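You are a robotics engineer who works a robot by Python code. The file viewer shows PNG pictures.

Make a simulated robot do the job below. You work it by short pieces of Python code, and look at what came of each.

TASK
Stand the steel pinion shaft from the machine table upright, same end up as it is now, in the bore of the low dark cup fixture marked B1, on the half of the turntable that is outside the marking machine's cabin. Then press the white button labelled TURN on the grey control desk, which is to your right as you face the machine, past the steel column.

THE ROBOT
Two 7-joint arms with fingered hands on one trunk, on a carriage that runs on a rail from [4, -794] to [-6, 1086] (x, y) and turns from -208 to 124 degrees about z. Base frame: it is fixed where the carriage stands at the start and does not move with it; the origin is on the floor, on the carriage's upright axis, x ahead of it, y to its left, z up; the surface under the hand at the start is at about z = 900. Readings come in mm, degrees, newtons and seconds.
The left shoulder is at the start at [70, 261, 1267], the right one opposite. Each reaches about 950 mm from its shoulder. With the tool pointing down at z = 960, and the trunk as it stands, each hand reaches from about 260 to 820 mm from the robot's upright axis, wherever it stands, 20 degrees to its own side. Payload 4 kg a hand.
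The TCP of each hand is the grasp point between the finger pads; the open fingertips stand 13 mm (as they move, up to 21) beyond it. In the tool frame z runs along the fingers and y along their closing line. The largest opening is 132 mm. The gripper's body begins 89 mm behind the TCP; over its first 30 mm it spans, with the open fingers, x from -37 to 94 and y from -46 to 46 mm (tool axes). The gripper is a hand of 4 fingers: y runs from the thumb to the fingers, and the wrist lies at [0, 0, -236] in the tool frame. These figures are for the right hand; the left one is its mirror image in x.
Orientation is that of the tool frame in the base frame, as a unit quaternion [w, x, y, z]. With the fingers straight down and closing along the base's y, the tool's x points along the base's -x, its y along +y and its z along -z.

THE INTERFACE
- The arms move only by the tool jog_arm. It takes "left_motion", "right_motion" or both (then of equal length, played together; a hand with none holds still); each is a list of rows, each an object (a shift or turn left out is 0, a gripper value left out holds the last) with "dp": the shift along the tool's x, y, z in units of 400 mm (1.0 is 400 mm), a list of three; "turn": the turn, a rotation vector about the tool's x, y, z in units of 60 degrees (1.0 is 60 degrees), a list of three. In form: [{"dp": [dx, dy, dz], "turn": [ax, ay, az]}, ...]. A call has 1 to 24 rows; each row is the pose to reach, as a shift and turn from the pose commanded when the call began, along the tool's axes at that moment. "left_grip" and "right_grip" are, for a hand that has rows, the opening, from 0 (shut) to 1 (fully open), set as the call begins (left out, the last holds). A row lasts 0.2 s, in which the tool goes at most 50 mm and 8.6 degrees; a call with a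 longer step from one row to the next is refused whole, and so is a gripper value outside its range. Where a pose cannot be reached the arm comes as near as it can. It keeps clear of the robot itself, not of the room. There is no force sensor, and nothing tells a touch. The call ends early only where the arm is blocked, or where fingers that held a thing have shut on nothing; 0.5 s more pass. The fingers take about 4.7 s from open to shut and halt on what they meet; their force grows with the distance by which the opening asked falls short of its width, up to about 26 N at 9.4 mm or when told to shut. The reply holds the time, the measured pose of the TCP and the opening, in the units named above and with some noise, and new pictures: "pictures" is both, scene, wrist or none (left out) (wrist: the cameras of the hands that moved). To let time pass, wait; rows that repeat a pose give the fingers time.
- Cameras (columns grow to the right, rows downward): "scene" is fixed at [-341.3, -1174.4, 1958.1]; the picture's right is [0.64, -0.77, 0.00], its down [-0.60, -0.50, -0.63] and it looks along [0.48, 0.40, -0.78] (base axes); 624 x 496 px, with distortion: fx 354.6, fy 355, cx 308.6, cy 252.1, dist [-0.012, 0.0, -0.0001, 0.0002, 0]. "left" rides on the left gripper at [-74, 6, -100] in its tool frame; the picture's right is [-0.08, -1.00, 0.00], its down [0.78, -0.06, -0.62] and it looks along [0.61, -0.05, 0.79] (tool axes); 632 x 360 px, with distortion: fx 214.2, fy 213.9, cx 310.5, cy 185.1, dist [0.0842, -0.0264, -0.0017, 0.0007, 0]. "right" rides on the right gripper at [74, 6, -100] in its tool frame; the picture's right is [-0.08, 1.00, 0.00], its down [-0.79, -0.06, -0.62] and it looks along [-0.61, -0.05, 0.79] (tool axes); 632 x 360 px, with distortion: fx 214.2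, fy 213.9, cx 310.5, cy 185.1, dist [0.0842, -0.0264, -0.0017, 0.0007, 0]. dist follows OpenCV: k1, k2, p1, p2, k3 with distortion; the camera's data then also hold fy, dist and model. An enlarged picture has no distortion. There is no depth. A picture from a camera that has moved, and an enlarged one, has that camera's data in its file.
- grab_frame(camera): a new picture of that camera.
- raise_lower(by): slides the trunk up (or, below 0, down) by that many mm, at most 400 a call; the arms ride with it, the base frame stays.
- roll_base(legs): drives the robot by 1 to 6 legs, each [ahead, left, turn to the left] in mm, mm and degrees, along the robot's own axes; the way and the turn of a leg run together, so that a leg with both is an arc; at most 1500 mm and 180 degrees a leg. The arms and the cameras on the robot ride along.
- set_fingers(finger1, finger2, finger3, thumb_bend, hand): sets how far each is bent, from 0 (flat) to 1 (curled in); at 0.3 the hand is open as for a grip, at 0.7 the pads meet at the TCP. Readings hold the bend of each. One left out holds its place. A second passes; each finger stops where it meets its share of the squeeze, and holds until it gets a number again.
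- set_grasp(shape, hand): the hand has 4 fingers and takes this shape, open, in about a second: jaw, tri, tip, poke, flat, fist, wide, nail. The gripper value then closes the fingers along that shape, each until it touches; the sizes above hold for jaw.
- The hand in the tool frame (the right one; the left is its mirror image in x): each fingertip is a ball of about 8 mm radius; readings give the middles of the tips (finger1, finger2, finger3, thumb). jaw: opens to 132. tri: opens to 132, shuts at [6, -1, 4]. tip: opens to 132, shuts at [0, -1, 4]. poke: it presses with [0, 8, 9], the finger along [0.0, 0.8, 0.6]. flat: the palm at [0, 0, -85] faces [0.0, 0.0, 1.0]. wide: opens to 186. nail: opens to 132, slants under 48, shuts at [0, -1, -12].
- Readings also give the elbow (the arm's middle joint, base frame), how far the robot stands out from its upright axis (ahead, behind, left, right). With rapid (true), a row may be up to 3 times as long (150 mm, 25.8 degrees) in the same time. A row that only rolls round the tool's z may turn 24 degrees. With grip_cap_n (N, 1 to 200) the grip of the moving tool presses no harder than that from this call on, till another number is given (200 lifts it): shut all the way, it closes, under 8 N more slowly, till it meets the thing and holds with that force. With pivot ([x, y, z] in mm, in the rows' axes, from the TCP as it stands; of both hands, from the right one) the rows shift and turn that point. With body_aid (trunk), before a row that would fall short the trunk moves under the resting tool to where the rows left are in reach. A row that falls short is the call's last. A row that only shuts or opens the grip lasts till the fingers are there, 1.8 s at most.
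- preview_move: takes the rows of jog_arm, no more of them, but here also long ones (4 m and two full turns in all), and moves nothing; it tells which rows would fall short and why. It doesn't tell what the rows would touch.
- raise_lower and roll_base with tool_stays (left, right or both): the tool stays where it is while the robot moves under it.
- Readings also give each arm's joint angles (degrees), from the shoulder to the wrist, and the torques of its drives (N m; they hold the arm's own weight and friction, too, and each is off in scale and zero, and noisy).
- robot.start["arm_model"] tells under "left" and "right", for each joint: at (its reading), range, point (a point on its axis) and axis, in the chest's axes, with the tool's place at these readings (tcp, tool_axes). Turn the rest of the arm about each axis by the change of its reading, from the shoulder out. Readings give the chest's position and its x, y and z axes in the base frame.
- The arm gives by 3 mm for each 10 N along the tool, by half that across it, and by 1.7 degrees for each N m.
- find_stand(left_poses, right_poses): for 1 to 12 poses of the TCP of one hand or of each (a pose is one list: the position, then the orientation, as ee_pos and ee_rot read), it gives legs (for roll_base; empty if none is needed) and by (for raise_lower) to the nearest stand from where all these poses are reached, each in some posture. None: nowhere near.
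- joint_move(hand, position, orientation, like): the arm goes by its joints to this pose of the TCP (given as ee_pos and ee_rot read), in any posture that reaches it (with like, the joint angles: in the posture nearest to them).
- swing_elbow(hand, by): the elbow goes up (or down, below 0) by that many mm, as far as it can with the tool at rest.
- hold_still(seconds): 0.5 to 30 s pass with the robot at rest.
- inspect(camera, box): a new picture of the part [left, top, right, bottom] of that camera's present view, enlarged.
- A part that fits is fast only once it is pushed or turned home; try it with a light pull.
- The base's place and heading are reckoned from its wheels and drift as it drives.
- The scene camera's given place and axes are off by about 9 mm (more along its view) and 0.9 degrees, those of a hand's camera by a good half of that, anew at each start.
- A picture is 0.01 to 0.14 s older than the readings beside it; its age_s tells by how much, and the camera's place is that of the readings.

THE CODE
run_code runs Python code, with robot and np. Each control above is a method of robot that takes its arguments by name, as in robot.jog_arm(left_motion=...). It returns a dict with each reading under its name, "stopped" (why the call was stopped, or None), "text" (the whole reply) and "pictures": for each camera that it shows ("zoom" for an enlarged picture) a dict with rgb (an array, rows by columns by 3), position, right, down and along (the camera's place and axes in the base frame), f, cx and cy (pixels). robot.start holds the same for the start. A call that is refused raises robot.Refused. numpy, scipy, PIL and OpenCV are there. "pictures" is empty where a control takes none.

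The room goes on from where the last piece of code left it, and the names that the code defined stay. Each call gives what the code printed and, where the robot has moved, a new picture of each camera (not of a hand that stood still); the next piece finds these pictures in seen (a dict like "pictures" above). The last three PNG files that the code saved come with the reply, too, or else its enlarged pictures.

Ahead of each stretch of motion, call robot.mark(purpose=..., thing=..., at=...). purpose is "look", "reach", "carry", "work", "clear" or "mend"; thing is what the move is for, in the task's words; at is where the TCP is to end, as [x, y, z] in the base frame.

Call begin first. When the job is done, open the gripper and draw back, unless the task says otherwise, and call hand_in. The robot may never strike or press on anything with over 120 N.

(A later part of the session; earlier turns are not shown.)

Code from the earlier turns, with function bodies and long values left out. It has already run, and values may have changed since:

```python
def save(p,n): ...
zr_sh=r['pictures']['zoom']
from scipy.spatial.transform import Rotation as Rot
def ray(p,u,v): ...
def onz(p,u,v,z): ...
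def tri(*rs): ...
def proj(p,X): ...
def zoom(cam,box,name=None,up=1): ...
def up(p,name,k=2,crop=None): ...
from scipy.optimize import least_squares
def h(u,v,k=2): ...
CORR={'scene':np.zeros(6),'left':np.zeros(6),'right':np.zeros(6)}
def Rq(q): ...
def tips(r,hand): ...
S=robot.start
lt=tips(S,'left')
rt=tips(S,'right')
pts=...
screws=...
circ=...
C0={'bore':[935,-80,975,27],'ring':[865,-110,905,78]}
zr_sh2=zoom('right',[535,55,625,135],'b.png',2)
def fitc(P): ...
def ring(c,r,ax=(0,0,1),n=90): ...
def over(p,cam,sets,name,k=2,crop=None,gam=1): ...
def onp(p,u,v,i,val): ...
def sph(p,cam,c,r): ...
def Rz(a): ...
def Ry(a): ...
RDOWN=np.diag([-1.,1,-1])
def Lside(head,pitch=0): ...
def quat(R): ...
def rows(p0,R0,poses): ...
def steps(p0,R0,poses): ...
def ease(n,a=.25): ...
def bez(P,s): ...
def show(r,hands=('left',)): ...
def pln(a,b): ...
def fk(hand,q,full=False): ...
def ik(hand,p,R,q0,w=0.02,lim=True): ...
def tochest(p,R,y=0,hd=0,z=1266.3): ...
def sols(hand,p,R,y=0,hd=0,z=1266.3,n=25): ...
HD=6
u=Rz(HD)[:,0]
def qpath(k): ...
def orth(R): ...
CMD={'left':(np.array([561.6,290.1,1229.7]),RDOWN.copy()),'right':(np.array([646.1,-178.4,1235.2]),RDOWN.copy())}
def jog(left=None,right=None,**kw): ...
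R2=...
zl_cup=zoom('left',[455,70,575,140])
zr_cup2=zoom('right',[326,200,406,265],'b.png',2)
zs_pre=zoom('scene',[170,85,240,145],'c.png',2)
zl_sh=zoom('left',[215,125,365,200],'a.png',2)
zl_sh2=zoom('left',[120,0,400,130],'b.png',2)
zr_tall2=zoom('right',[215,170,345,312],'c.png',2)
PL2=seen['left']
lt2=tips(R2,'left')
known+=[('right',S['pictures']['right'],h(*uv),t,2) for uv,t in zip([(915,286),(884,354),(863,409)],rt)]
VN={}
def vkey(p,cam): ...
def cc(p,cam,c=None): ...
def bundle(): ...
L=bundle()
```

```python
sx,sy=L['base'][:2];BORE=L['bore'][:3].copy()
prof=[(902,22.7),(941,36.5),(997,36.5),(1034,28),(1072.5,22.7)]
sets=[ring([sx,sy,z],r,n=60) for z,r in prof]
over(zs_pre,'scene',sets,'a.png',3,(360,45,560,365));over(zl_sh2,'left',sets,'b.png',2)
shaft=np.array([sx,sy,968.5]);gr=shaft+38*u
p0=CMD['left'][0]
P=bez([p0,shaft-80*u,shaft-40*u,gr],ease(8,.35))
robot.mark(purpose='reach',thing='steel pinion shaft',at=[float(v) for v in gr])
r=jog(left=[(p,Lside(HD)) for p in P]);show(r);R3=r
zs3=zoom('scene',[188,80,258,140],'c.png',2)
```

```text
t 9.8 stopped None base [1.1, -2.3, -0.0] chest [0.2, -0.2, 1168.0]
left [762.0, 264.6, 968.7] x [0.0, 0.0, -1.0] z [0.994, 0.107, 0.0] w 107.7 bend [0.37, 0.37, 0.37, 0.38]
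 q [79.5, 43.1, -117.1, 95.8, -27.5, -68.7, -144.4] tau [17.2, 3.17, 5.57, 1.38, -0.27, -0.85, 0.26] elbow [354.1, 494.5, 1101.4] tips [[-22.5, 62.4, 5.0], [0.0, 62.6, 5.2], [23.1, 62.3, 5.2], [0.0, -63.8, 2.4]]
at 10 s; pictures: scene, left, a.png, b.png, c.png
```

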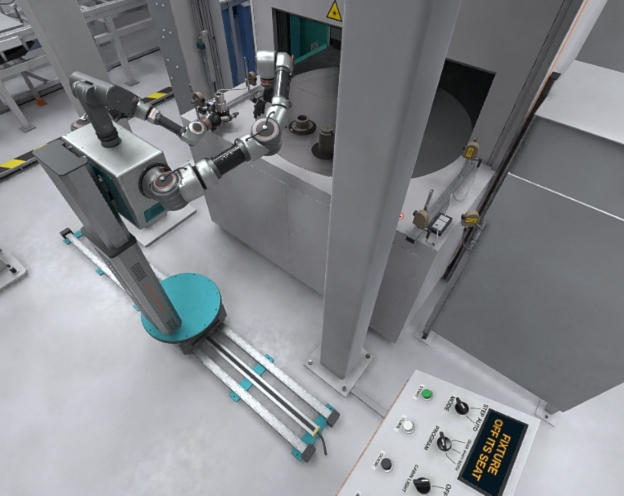

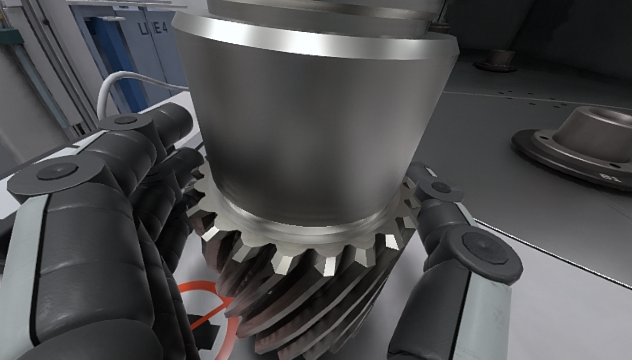

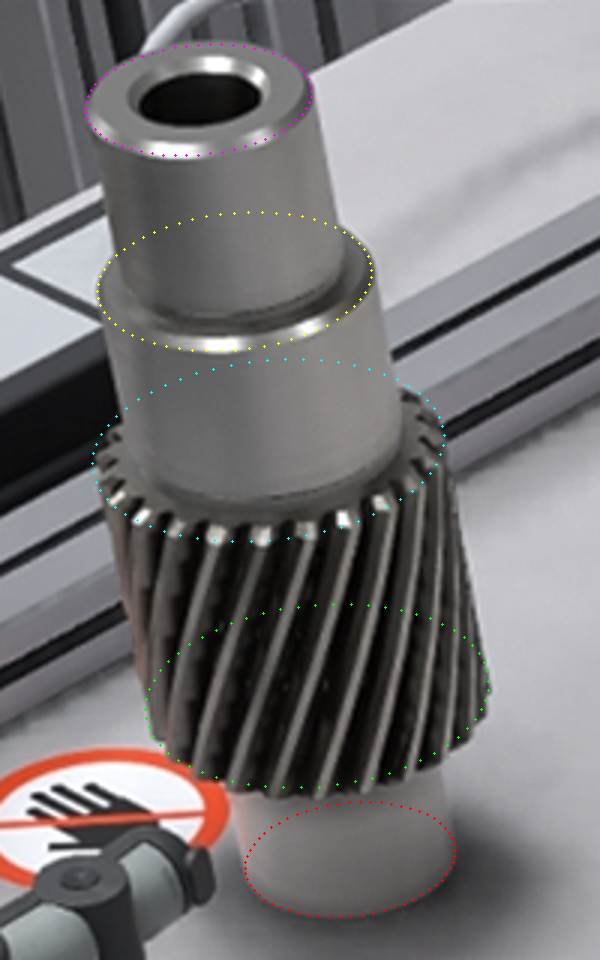

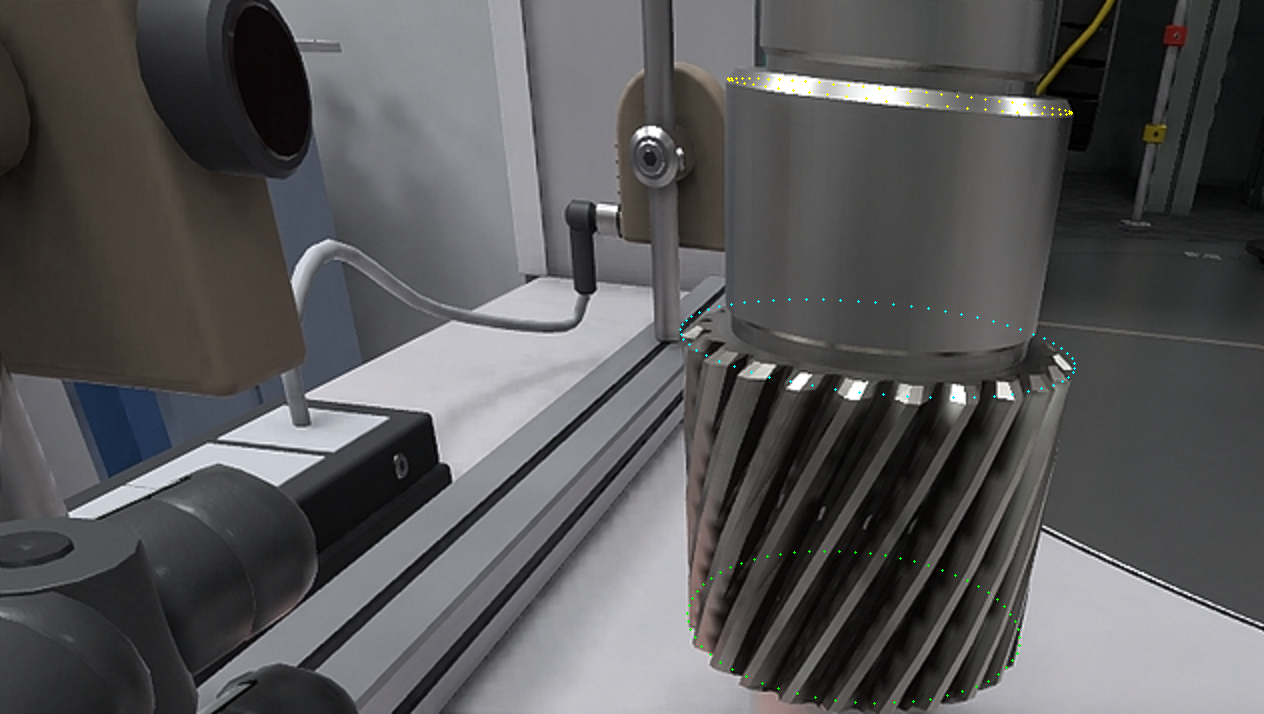

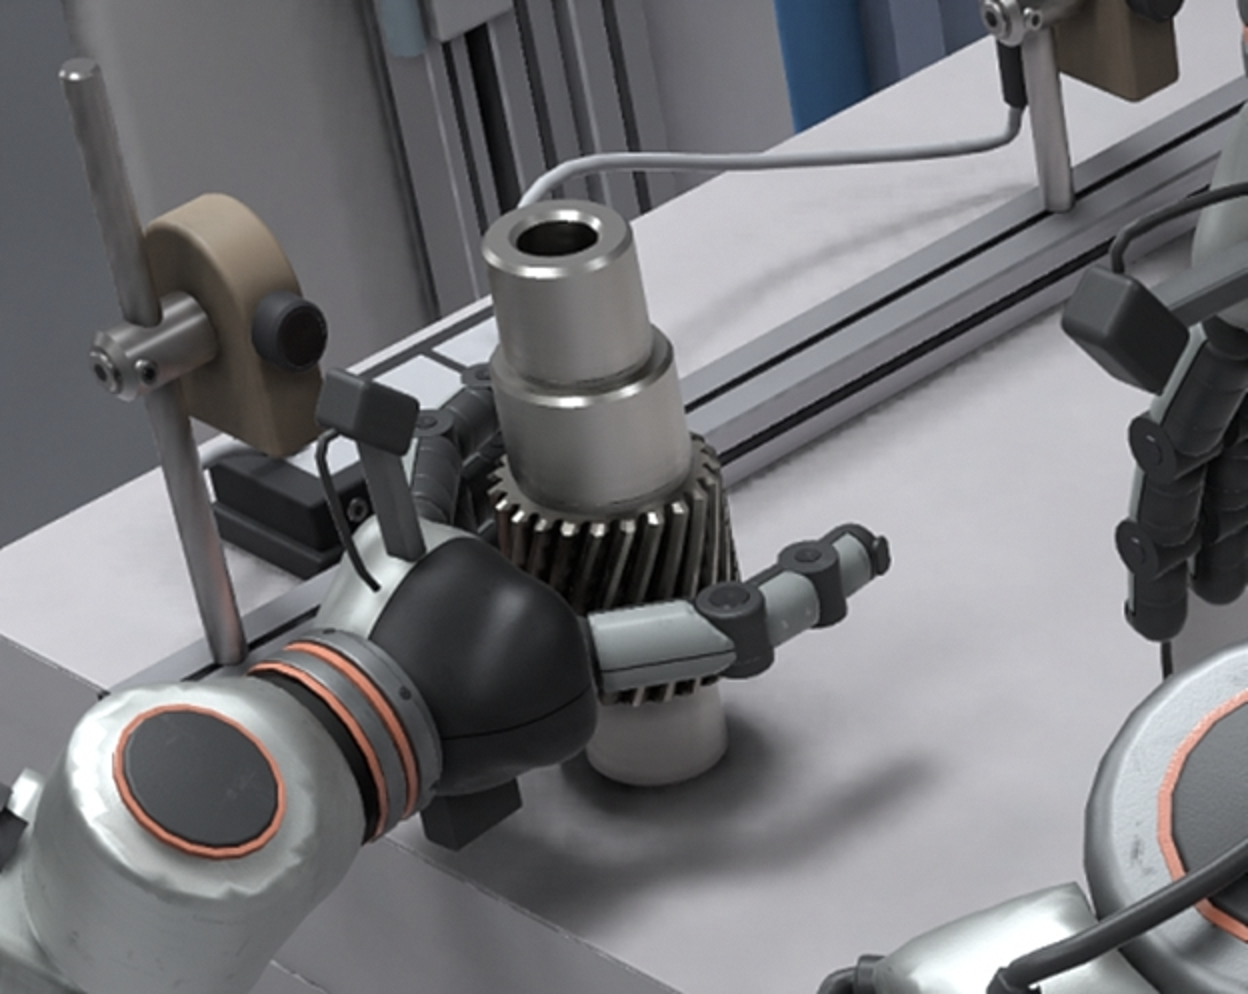

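```python
PL3=seen['left'];zl_cup3=zoom('left',[490,80,630,195])
r=jog(left=[CMD['left']],left_grip=0);show(r);R4=r
zs4=zoom('scene',[188,80,258,140])
prof=[(902,22.7),(940,36.2),(996.5,36.2),(1033.7,28.1),(1072.5,22.7)]
sets=[ring([sx,sy,z],r_,n=60) for z,r_ in prof]
over(zs4,'scene',sets,'a.png',3,(140,80,460,420))
PL4=robot.grab_frame(camera='left')['pictures']['left'];over(PL4,'left',sets,'b.png',2);over(PL3,'left',sets,'c.png',2)
```

```text
t 13.9 stopped None base [1.1, -2.3, -0.0] chest [0.6, -0.1, 1168.0]
left [763.6, 264.7, 968.3] x [-0.0, 0.001, -1.0] z [0.995, 0.103, 0.0] w 33.5 bend [0.66, 0.66, 0.66, 0.56]
 q [79.6, 43.0, -117.0, 95.6, -27.4, -68.6, -144.5] tau [16.77, 2.01, 5.14, 2.08, -0.51, -0.78, 0.22] elbow [354.1, 494.5, 1101.4] tips [[-23.4, 16.0, 2.5], [0.4, 15.8, 2.4], [23.2, 16.4, 3.6], [-0.2, -28.8, 2.5]]
at 14 s; pictures: scene, left, a.png, b.png, c.png
```

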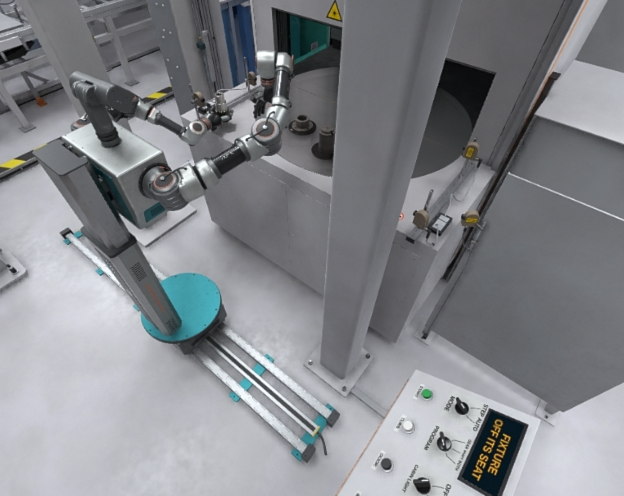

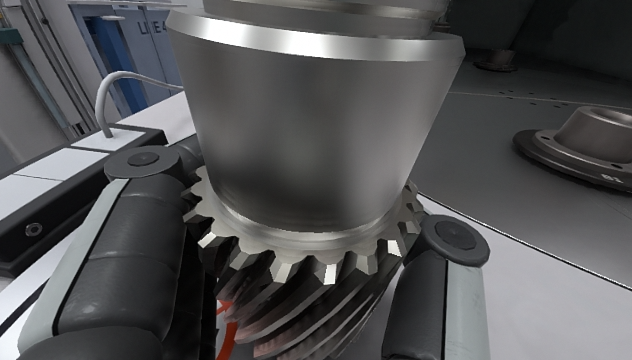

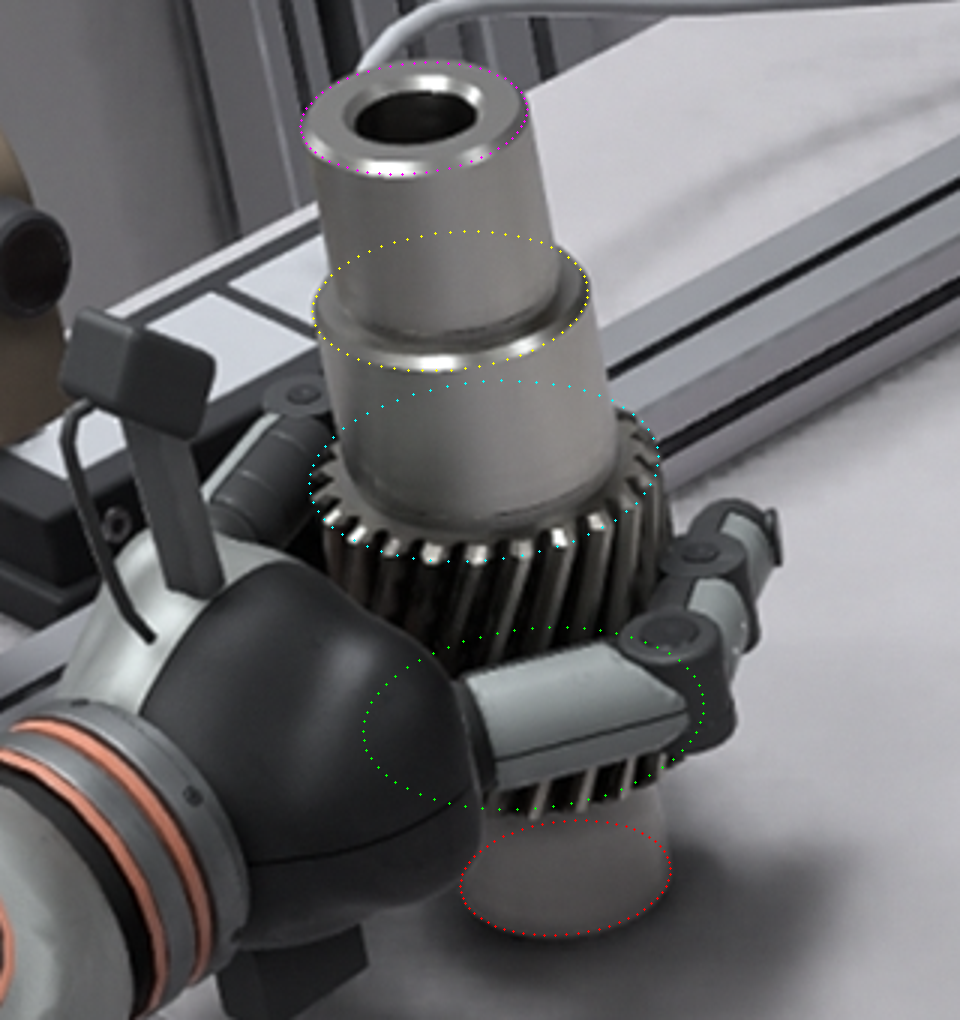

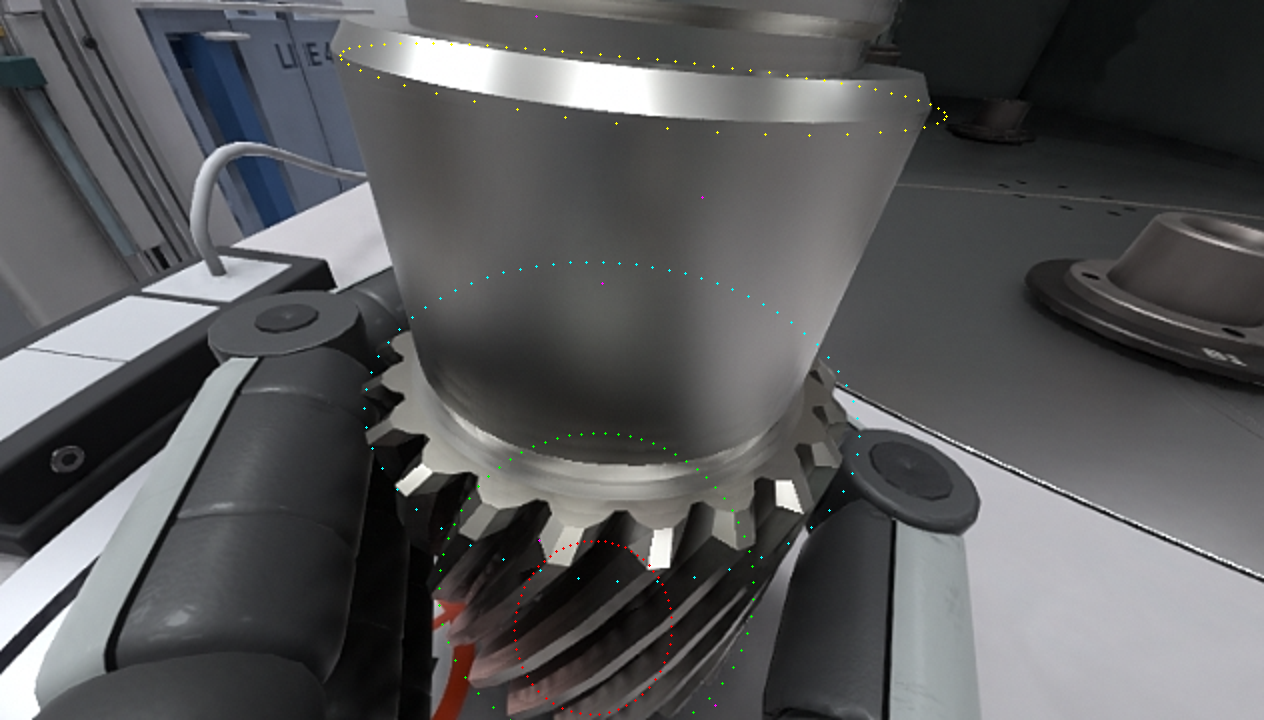

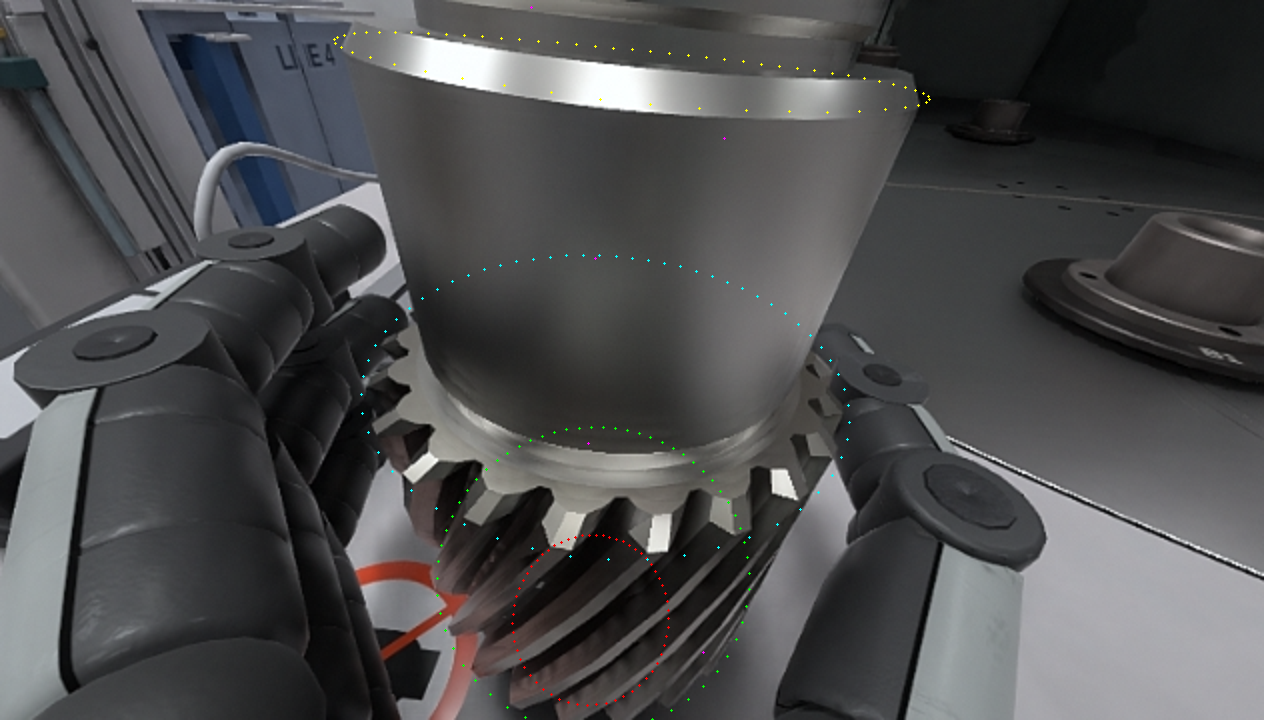

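```python
robot.mark(purpose='carry',thing='steel pinion shaft',at=[1000.,-98.,990.])
r=jog(left=[(gr+[0,0,90*k],Lside(HD)) for k in ease(8,.4)]);show(r);R5=r
zs5=zoom('scene',[183,68,258,135])
sets=[ring([sx,sy,z+90],r_,n=60) for z,r_ in prof]
over(zs5,'scene',sets,'a.png',2)
PL5=robot.grab_frame(camera='left')['pictures']['left'];up(PL5,'b.png')
```

```text
t 16.1 stopped None base [1.1, -2.3, -0.0] chest [-0.6, -0.3, 1168.5]
left [764.1, 264.1, 1066.9] x [0.004, 0.0, -1.0] z [0.995, 0.104, 0.004] w 5.4 bend [0.77, 0.71, 0.76, 0.67]
 q [88.6, 46.3, -114.5, 104.1, -18.6, -68.2, -153.4] tau [17.66, 2.91, 6.39, 0.77, -0.23, -1.34, 0.29] elbow [345.1, 513.0, 1149.5] tips [[-22.8, -7.4, -2.0], [-0.3, 4.7, 4.0], [22.6, -4.8, -0.6], [-0.1, -6.6, -2.5]]
at 16 s; pictures: scene, left, a.png, b.png
```

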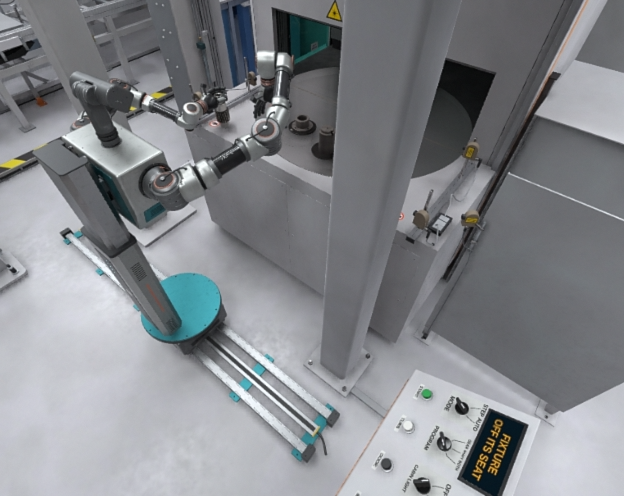

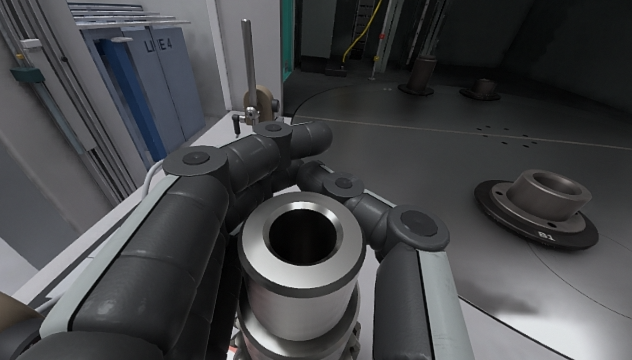

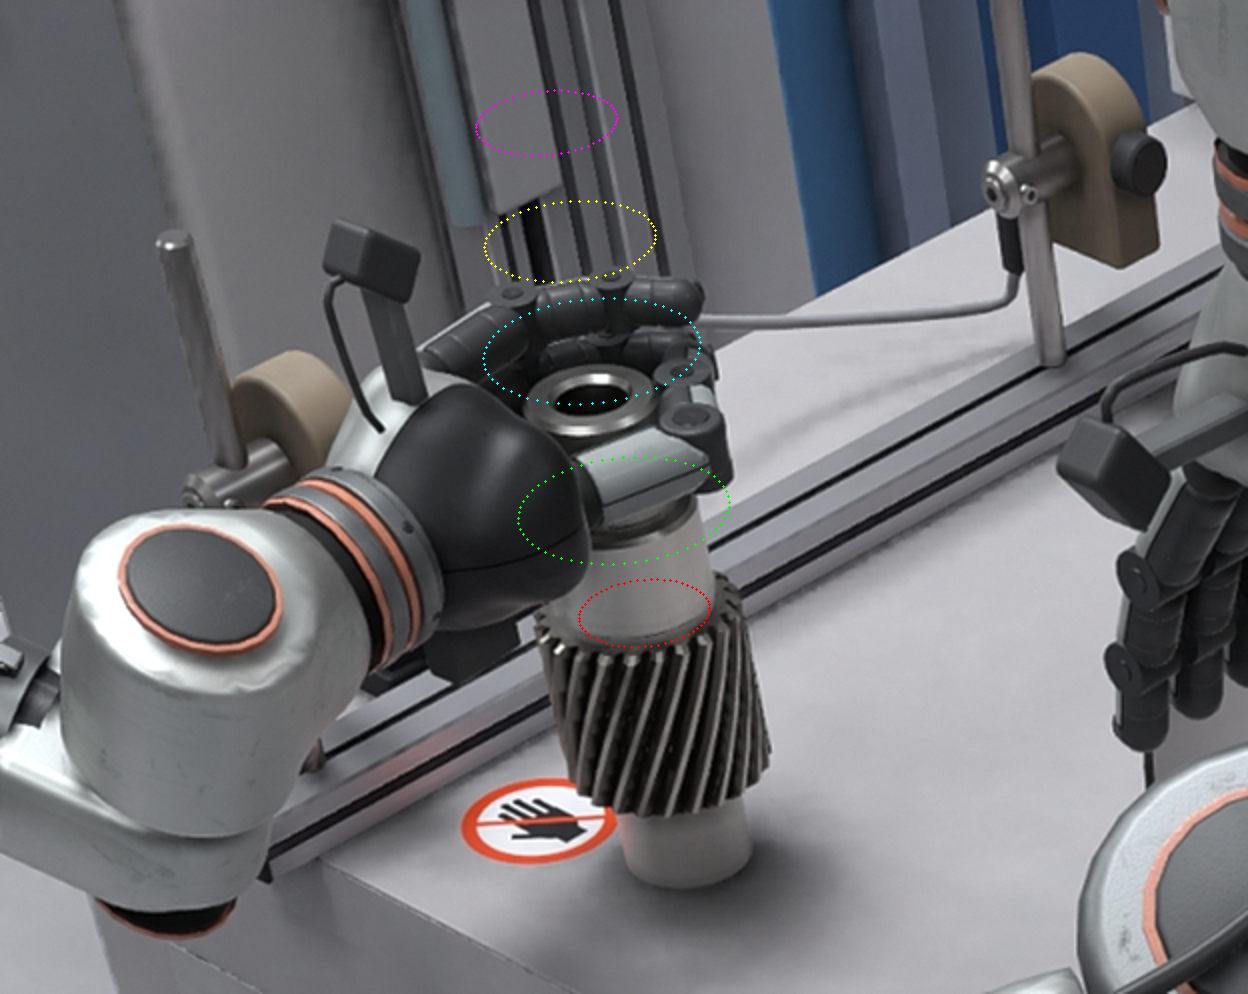

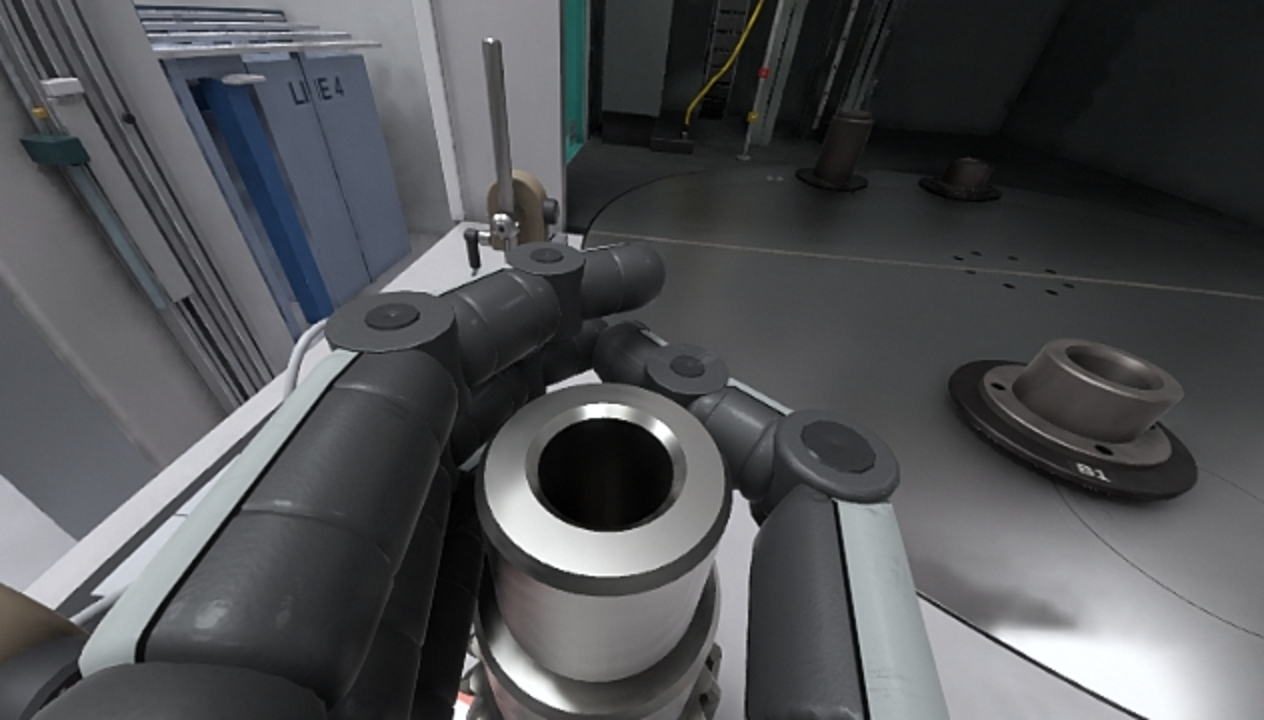

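```python
print(R5['text'])
for p in (PL3,PL4,PL5,seen['left']): print(p['position'],p['age_s'])
g=robot.grab_frame(camera='left');print(g['text'],g['pictures']['left']['position'])
zs5=zoom('scene',[188,80,250,135])
sets=[ring([sx,sy,z],r_,n=60) for z,r_ in prof]
over(zs5,'scene',sets+[np.vstack([sph(zs5,'scene',t,7) for t in tips(R5,'left')])],'a.png',2,gam=.7)
over(g['pictures']['left'],'left',sets,'b.png',2,gam=.7)
zl_cup5=zoom('left',[465,155,610,260],'c.png',2)
```

```text
time: 16.1
left_ee_pos: [764.1, 264.1, 1066.9]
left_ee_rot: [0.708, -0.037, 0.705, 0.037]
left_width: 5.4
left_shape: jaw
left_bend: [0.77, 0.71, 0.76, 0.67]
left_fingertips: [[-22.8, -7.4, -2.0], [-0.3, 4.7, 4.0], [22.6, -4.8, -0.6], [-0.1, -6.6, -2.5]]
left_joint angles: [88.6, 46.3, -114.5, 104.1, -18.6, -68.2, -153.4]
left_joint torques: [17.66, 2.91, 6.39, 0.77, -0.23, -1.34, 0.29]
left_elbow: [345.1, 513.0, 1149.5]
right_ee_pos: [646.6, -178.4, 1134.4]
right_ee_rot: [0.0, 0.001, 1.0, 0.001]
right_width: 132.2
right_shape: jaw
right_bend: [0.3, 0.3, 0.3, 0.3]
right_fingertips: [[23.3, 73.6, 5.1], [-0.4, 74.0, 4.4], [-23.3, 73.7, 4.4], [0.6, -74.7, 3.9]]
right_joint angles: [101.5, 23.5, -74.8, 57.5, -91.6, 112.3, 125.2]
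right_joint torques: [24.74, 0.94, 6.8, -0.66, 0.84, 0.06, -0.09]
right_elbow: [415.2, -382.7, 1246.6]
left joints allow a turn about the tool's z of: [40.0, -350.0]
trunk travel left (down, up): [-644.0, 296.0]
robot x, y, heading: [1.1, -2.3, -0.0]
stands out: [779.0, 219.0, 1297.0, 1005.0]
chest position: [-0.6, -0.3, 1168.5]
chest axes: [[1.0, -0.0001, -0.0008], [0.0001, 1.0, 0.0003], [0.0008, -0.0003, 1.0]]
[ 661.8  260.5 1042.3] 0.114
[ 663.4  261.7 1043.2] 0.097
[ 662.4  259.2 1138.7] 0.121
[ 662.4  259.2 1138.7] 0.121
taken [ 662.4  259.2 1138.7]
at 16 s; pictures: a.png, b.png, c.png
```

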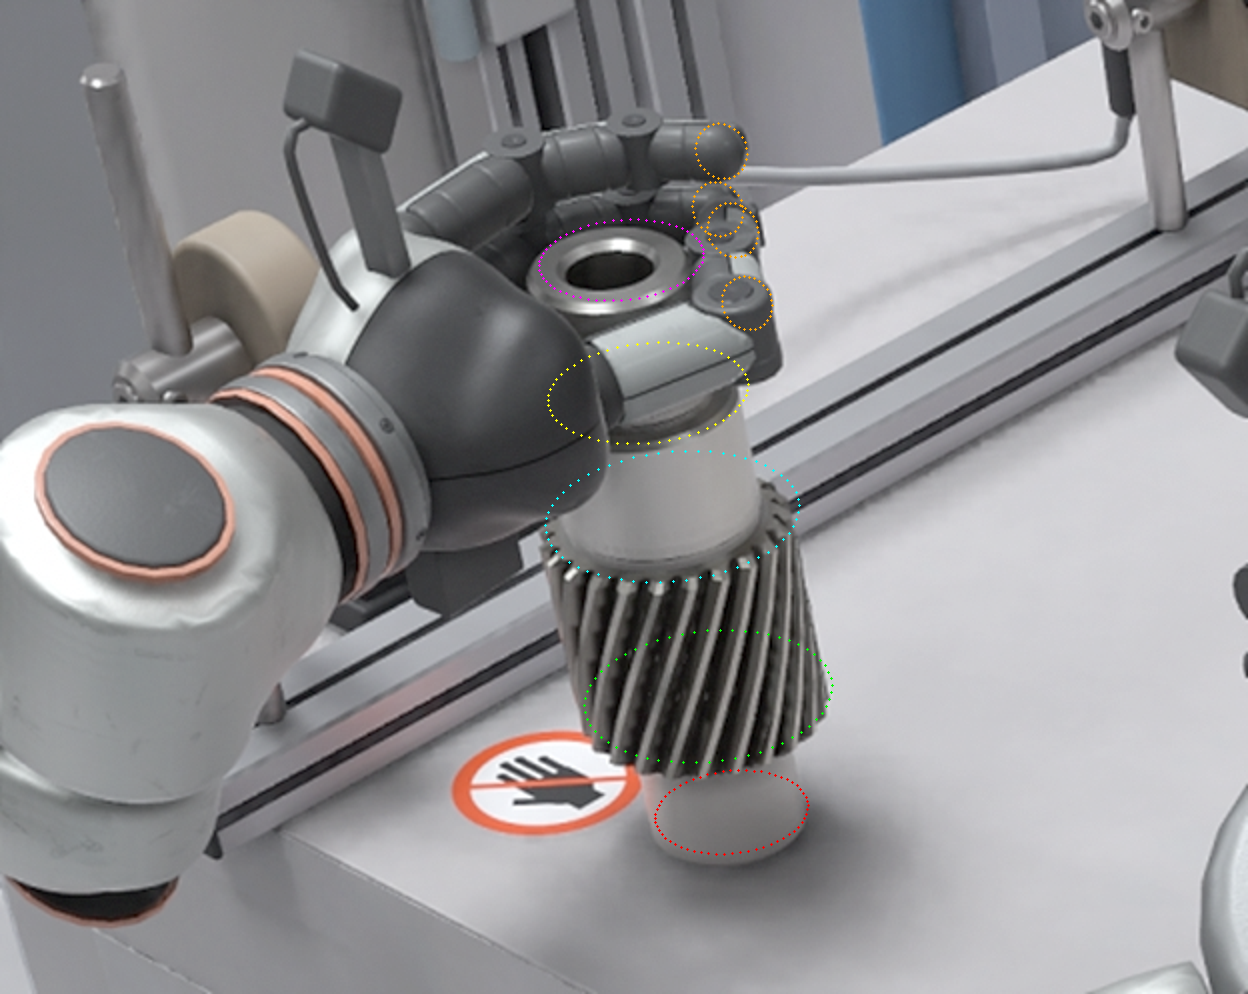

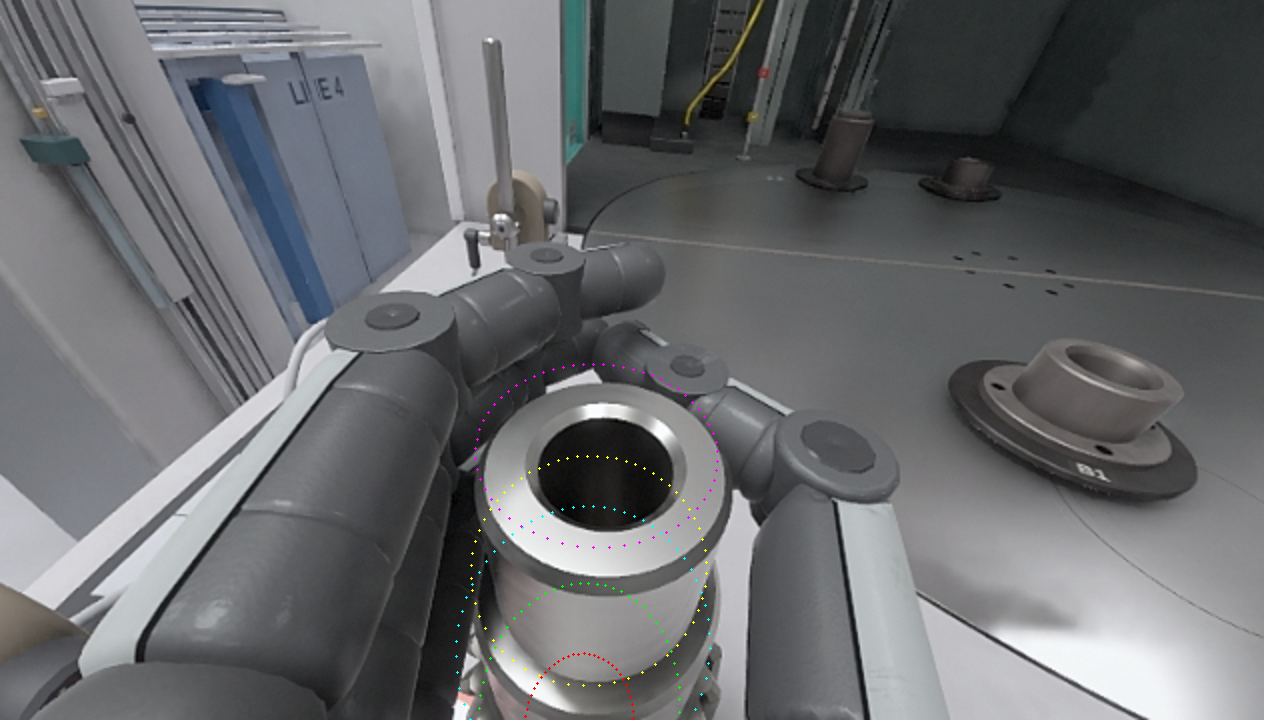

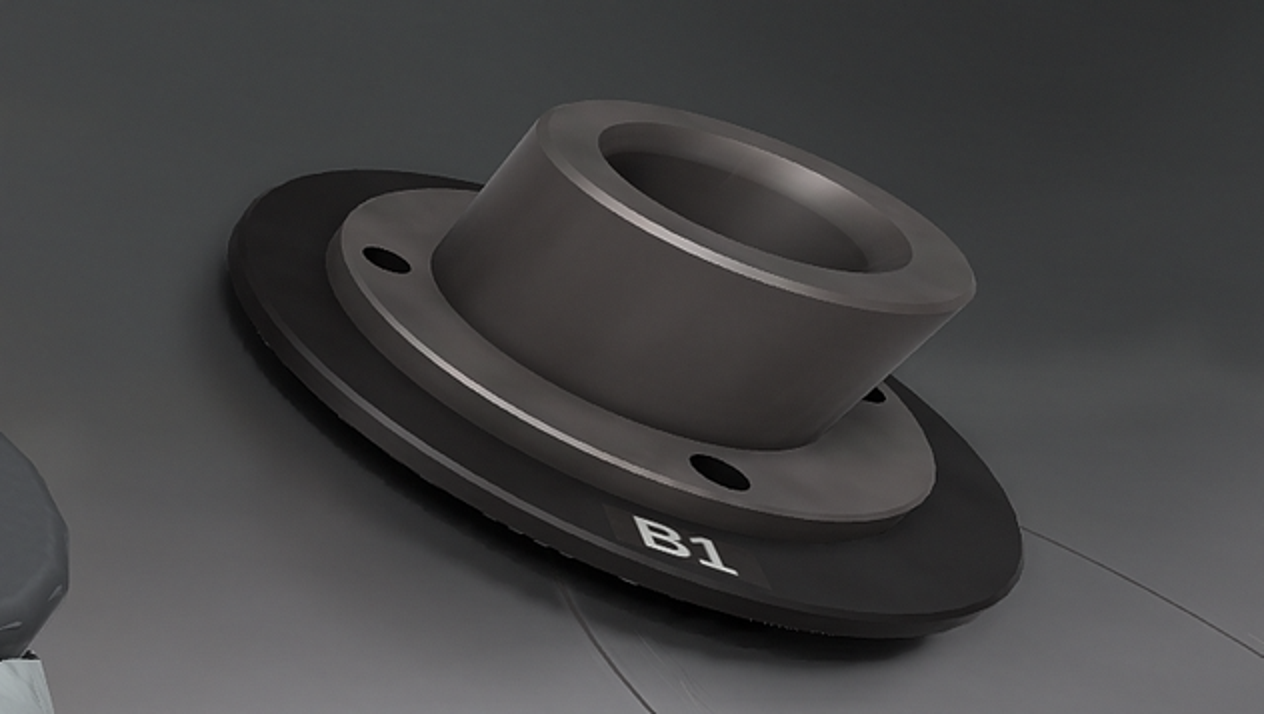

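```python
r=robot.hold_still(seconds=.5);show(r);R6=r
def jac(hand,q,pt=(0,0,-40)):
    J=np.zeros((3,7))
    for i in range(7):
        d=np.zeros(7);d[i]=.01;a=fk(hand,np.array(q)+d);b=fk(hand,np.array(q)-d)
        J[:,i]=((a[0]+a[1]@pt)-(b[0]+b[1]@pt))/np.radians(.02)/1000
    return J
with np.printoptions(precision=3): print(jac('left',r['left_joint angles']))
```

```text
t 16.6 stopped None base [1.1, -2.3, -0.0] chest [-1.0, -0.4, 1168.5]
left [763.4, 263.0, 1066.8] x [0.004, 0.003, -1.0] z [0.995, 0.104, 0.004] w 0.4 bend [0.78, 0.71, 0.77, 0.68]
 q [88.7, 46.3, -114.6, 104.2, -18.5, -68.2, -153.5] tau [16.98, 3.28, 5.88, 1.19, -0.18, -1.1, 0.33] elbow [345.1, 513.0, 1149.5] tips [[-23.9, -9.9, -1.1], [-0.4, 5.2, 5.7], [23.2, -6.7, -0.3], [-0.3, -6.3, -1.2]]
[[ 0.101  0.001  0.073 -0.25   0.05   0.019 -0.   ]
 [ 0.     0.655 -0.059 -0.365  0.109 -0.174 -0.   ]
 [ 0.653 -0.     0.473 -0.027 -0.152 -0.088  0.   ]]
at 17 s; pictures: scene, left
```

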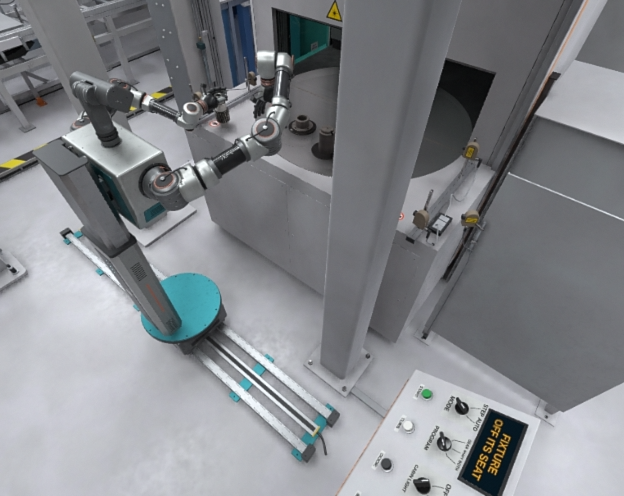

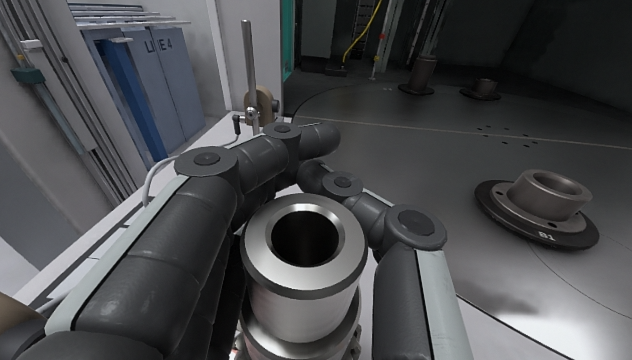

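```python
print(robot.preview_move(left_motion=[{'dp':[0,0,0]}])['text']);print(tips(R6,'left'))
zs6=zoom('scene',[188,80,250,135],'a.png',2)
zl6=zoom('left',[100,100,500,360],'b.png',2)
print(zl6['position'])
```

```text
every row is in reach
left fingertips at the last pose, as now bent (base frame): [[762.0, 255.0, 1082.0], [767.0, 270.0, 1059.0], [763.0, 258.0, 1036.0], [762.0, 259.0, 1059.0]]
[[ 763.2  253.  1090.7]
 [ 768.5  268.8 1067.2]
 [ 763.9  256.4 1043.6]
 [ 762.9  256.6 1067.1]]
[ 663.1  259.  1139.3]
at 17 s; pictures: scene, a.png, b.png
```

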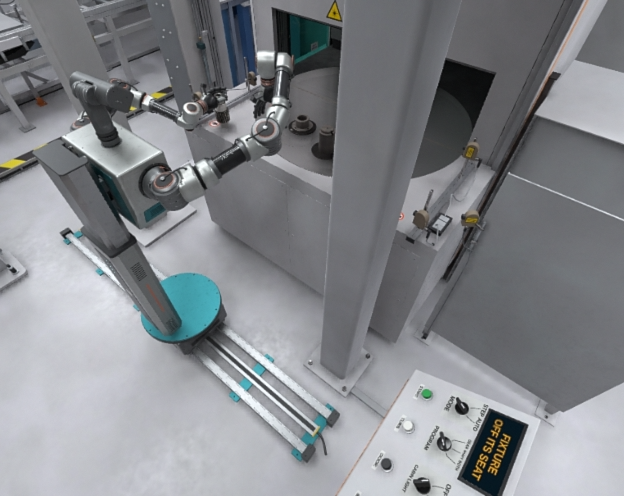

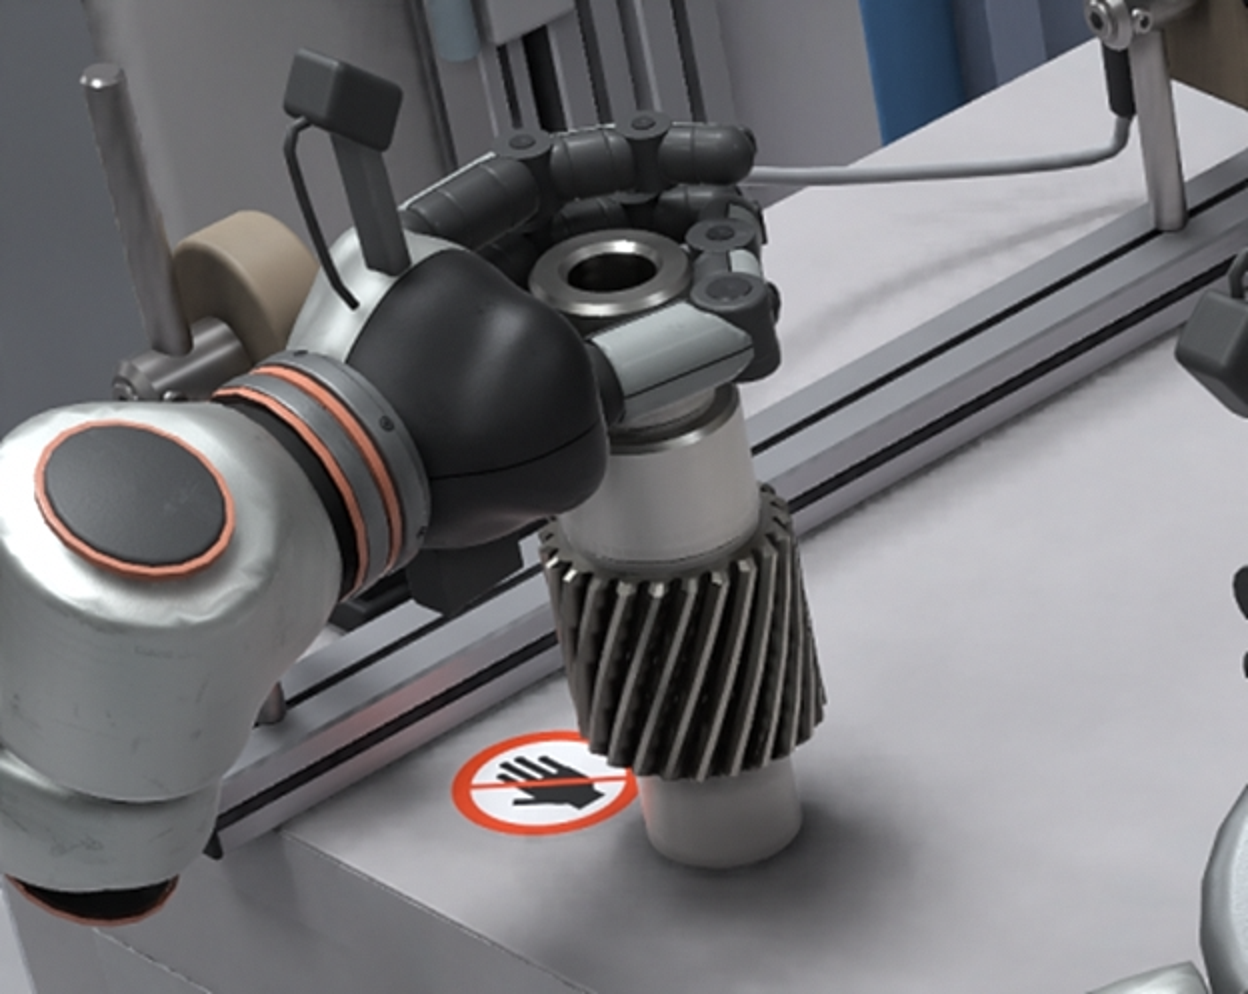

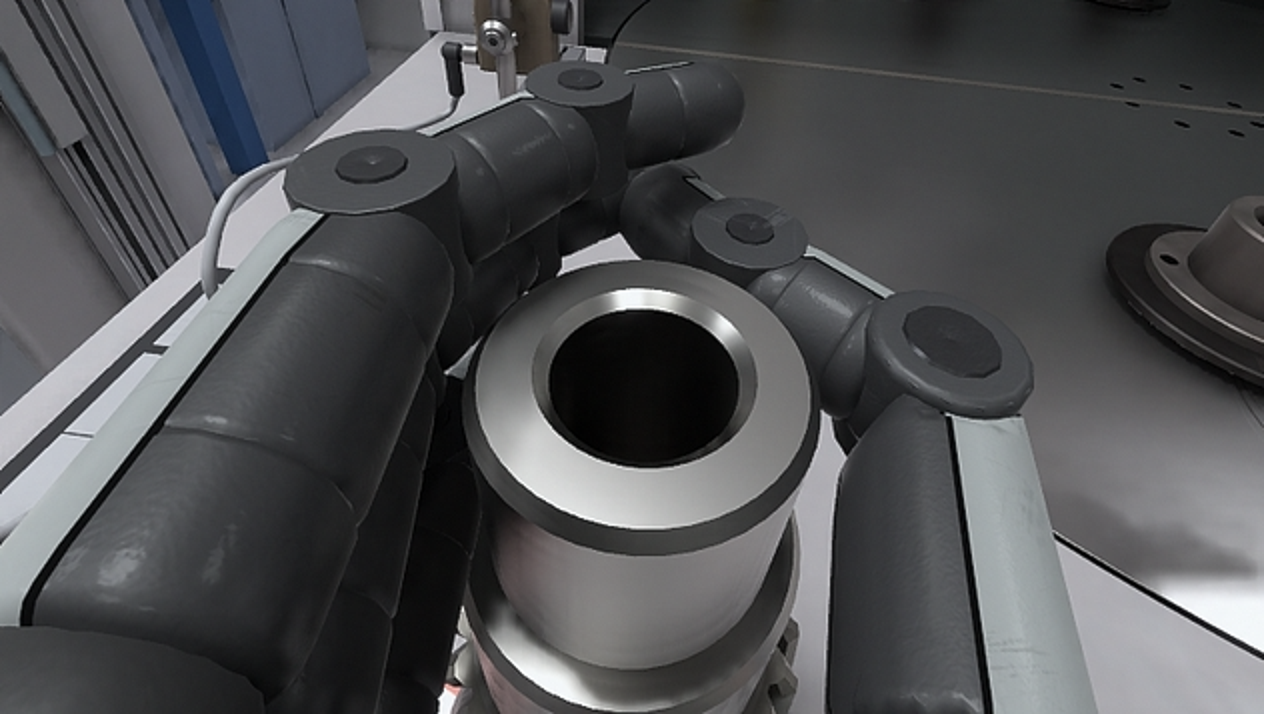

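```python
def intool(p,uv,x):
    q=dict(p);q['position']=np.array([-74.,6,-100]);Rc=RDOWN.T@np.array([S['pictures']['left'][k] for k in('right','down','along')]).T
    q['right'],q['down'],q['along']=Rc.T;o,d=ray(cc(q,'left',CORR['left']),*uv);return o+d*(x-o[0])/d[0]
P0=S['pictures']['left']
for nm,p,f in[('0.30',P0,[h(135,344),h(222,241),h(925,484),h(922,378)]),('0.37',PL2,[(57,171),(125,120),(481,244),(441,187)]),('.66/.56',PL4,[h(287,317),None,h(911,468),None]),('.78/.68',zl6,[h(371,162),h(579,78),h(952,341),h(750,228)])]:
    print(nm,[None if uv is None else intool(p,uv,x)[1:] for uv,x in zip(f,(-31.5,-31,-11.3,-9.5))])
q=cc(zs4,'scene');Rl=Rq(R4['left_ee_rot']);pl=np.array(R4['left_ee_pos'])
for n,(u_,v_),x in[('tPIP',(140+672/3,80+632/3),-11.3),('tDIP',(140+700/3,80+551/3),-9.5),('PIP',(140+303/3,80+394/3),-31.5)]:
    o_,d=ray(q,u_,v_);o_=Rl.T@(o_-pl);d=Rl.T@d;print(n,o_+d*(x-o_[0])/d[0])
print('shaft in tool at grasp',Rl.T@(shaft-pl))
top=tri(ray(cc(zs6,'scene'),*h(610,267)),ray(cc(zl6,'left'),*h(644,368)));print('top',top)
print(onz(cc(zs6,'scene'),*h(610,267),1074.5),onz(cc(zl6,'left'),*h(644,368),1074.5))
print('base',fitc([onz(cc(zs6,'scene'),*h(*uv),902) for uv in[(649,838),(675,858),(715,866),(760,859),(790,840),(802,818)]]))
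# lower block of the hand, seen in the pre-grasp picture
q=cc(zs_pre,'scene');Rl=Rq(R2['left_ee_rot']);pl=np.array(R2['left_ee_pos'])
for n,uv,x in[('blk',(403,981),40),('blk',(478,932),40),('blk',(376,964),40)]:
    o_,d=ray(q,*h(*uv));o_=Rl.T@(o_-pl);d=Rl.T@d;print(n,o_+d*(x-o_[0])/d[0])
def box(lo,hi,n=12):
    out=[]
    for ax in range(3):
        for a in(0,1):
            for b in(0,1):
                for t in np.linspace(0,1,n):
                    k=np.roll([t,a,b],ax);out.append(np.array(lo)+k*(np.array(hi)-lo))
    return np.array(out)
over(zs_pre,'scene',[pl+box([-37,-46,-138],[37,46,-85])@Rl.T,pl+np.array([[x,0,-85] for x in range(-40,41,5)])@Rl.T],'a.png',4,(110,230,450,497),gam=.6)
```

```text
0.30 [array([ 59.4, -49.1]), array([ 71., -17.]), array([-55.3, -48.4]), array([-73.8, -15.8])]
0.37 [array([ 61.7, -49.1]), array([ 67. , -15.7]), array([-61.3, -48.8]), array([-65. , -15.3])]
.66/.56 [array([ 46.6, -40.6]), None, array([-54.7, -45. ]), None]
.78/.68 [array([ 30.4, -37.8]), array([ 10.2, -10.2]), array([-42.7, -40.6]), array([-18.6, -15.9])]
tPIP [-11.3 -53.8 -45.5]
tDIP [ -9.5 -35.3 -15.7]
PIP [-31.5  47.3 -41.7]
shaft in tool at grasp [ -0.2  -0.4 -39.4]
top (array([ 718.1,  257.6, 1073.9]), [np.float64(0.07148816656094067), np.float64(0.07148816656092767)])
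[ 717.3  256.5 1074.5] [ 717.7  257.6 1074.5]
base [718.9 257.2  22.8]
blk [  40.   -19.1 -146. ]
blk [  40.   -20.  -115.2]
blk [  40.    -6.1 -144.1]
at 17 s; pictures: a.png
```

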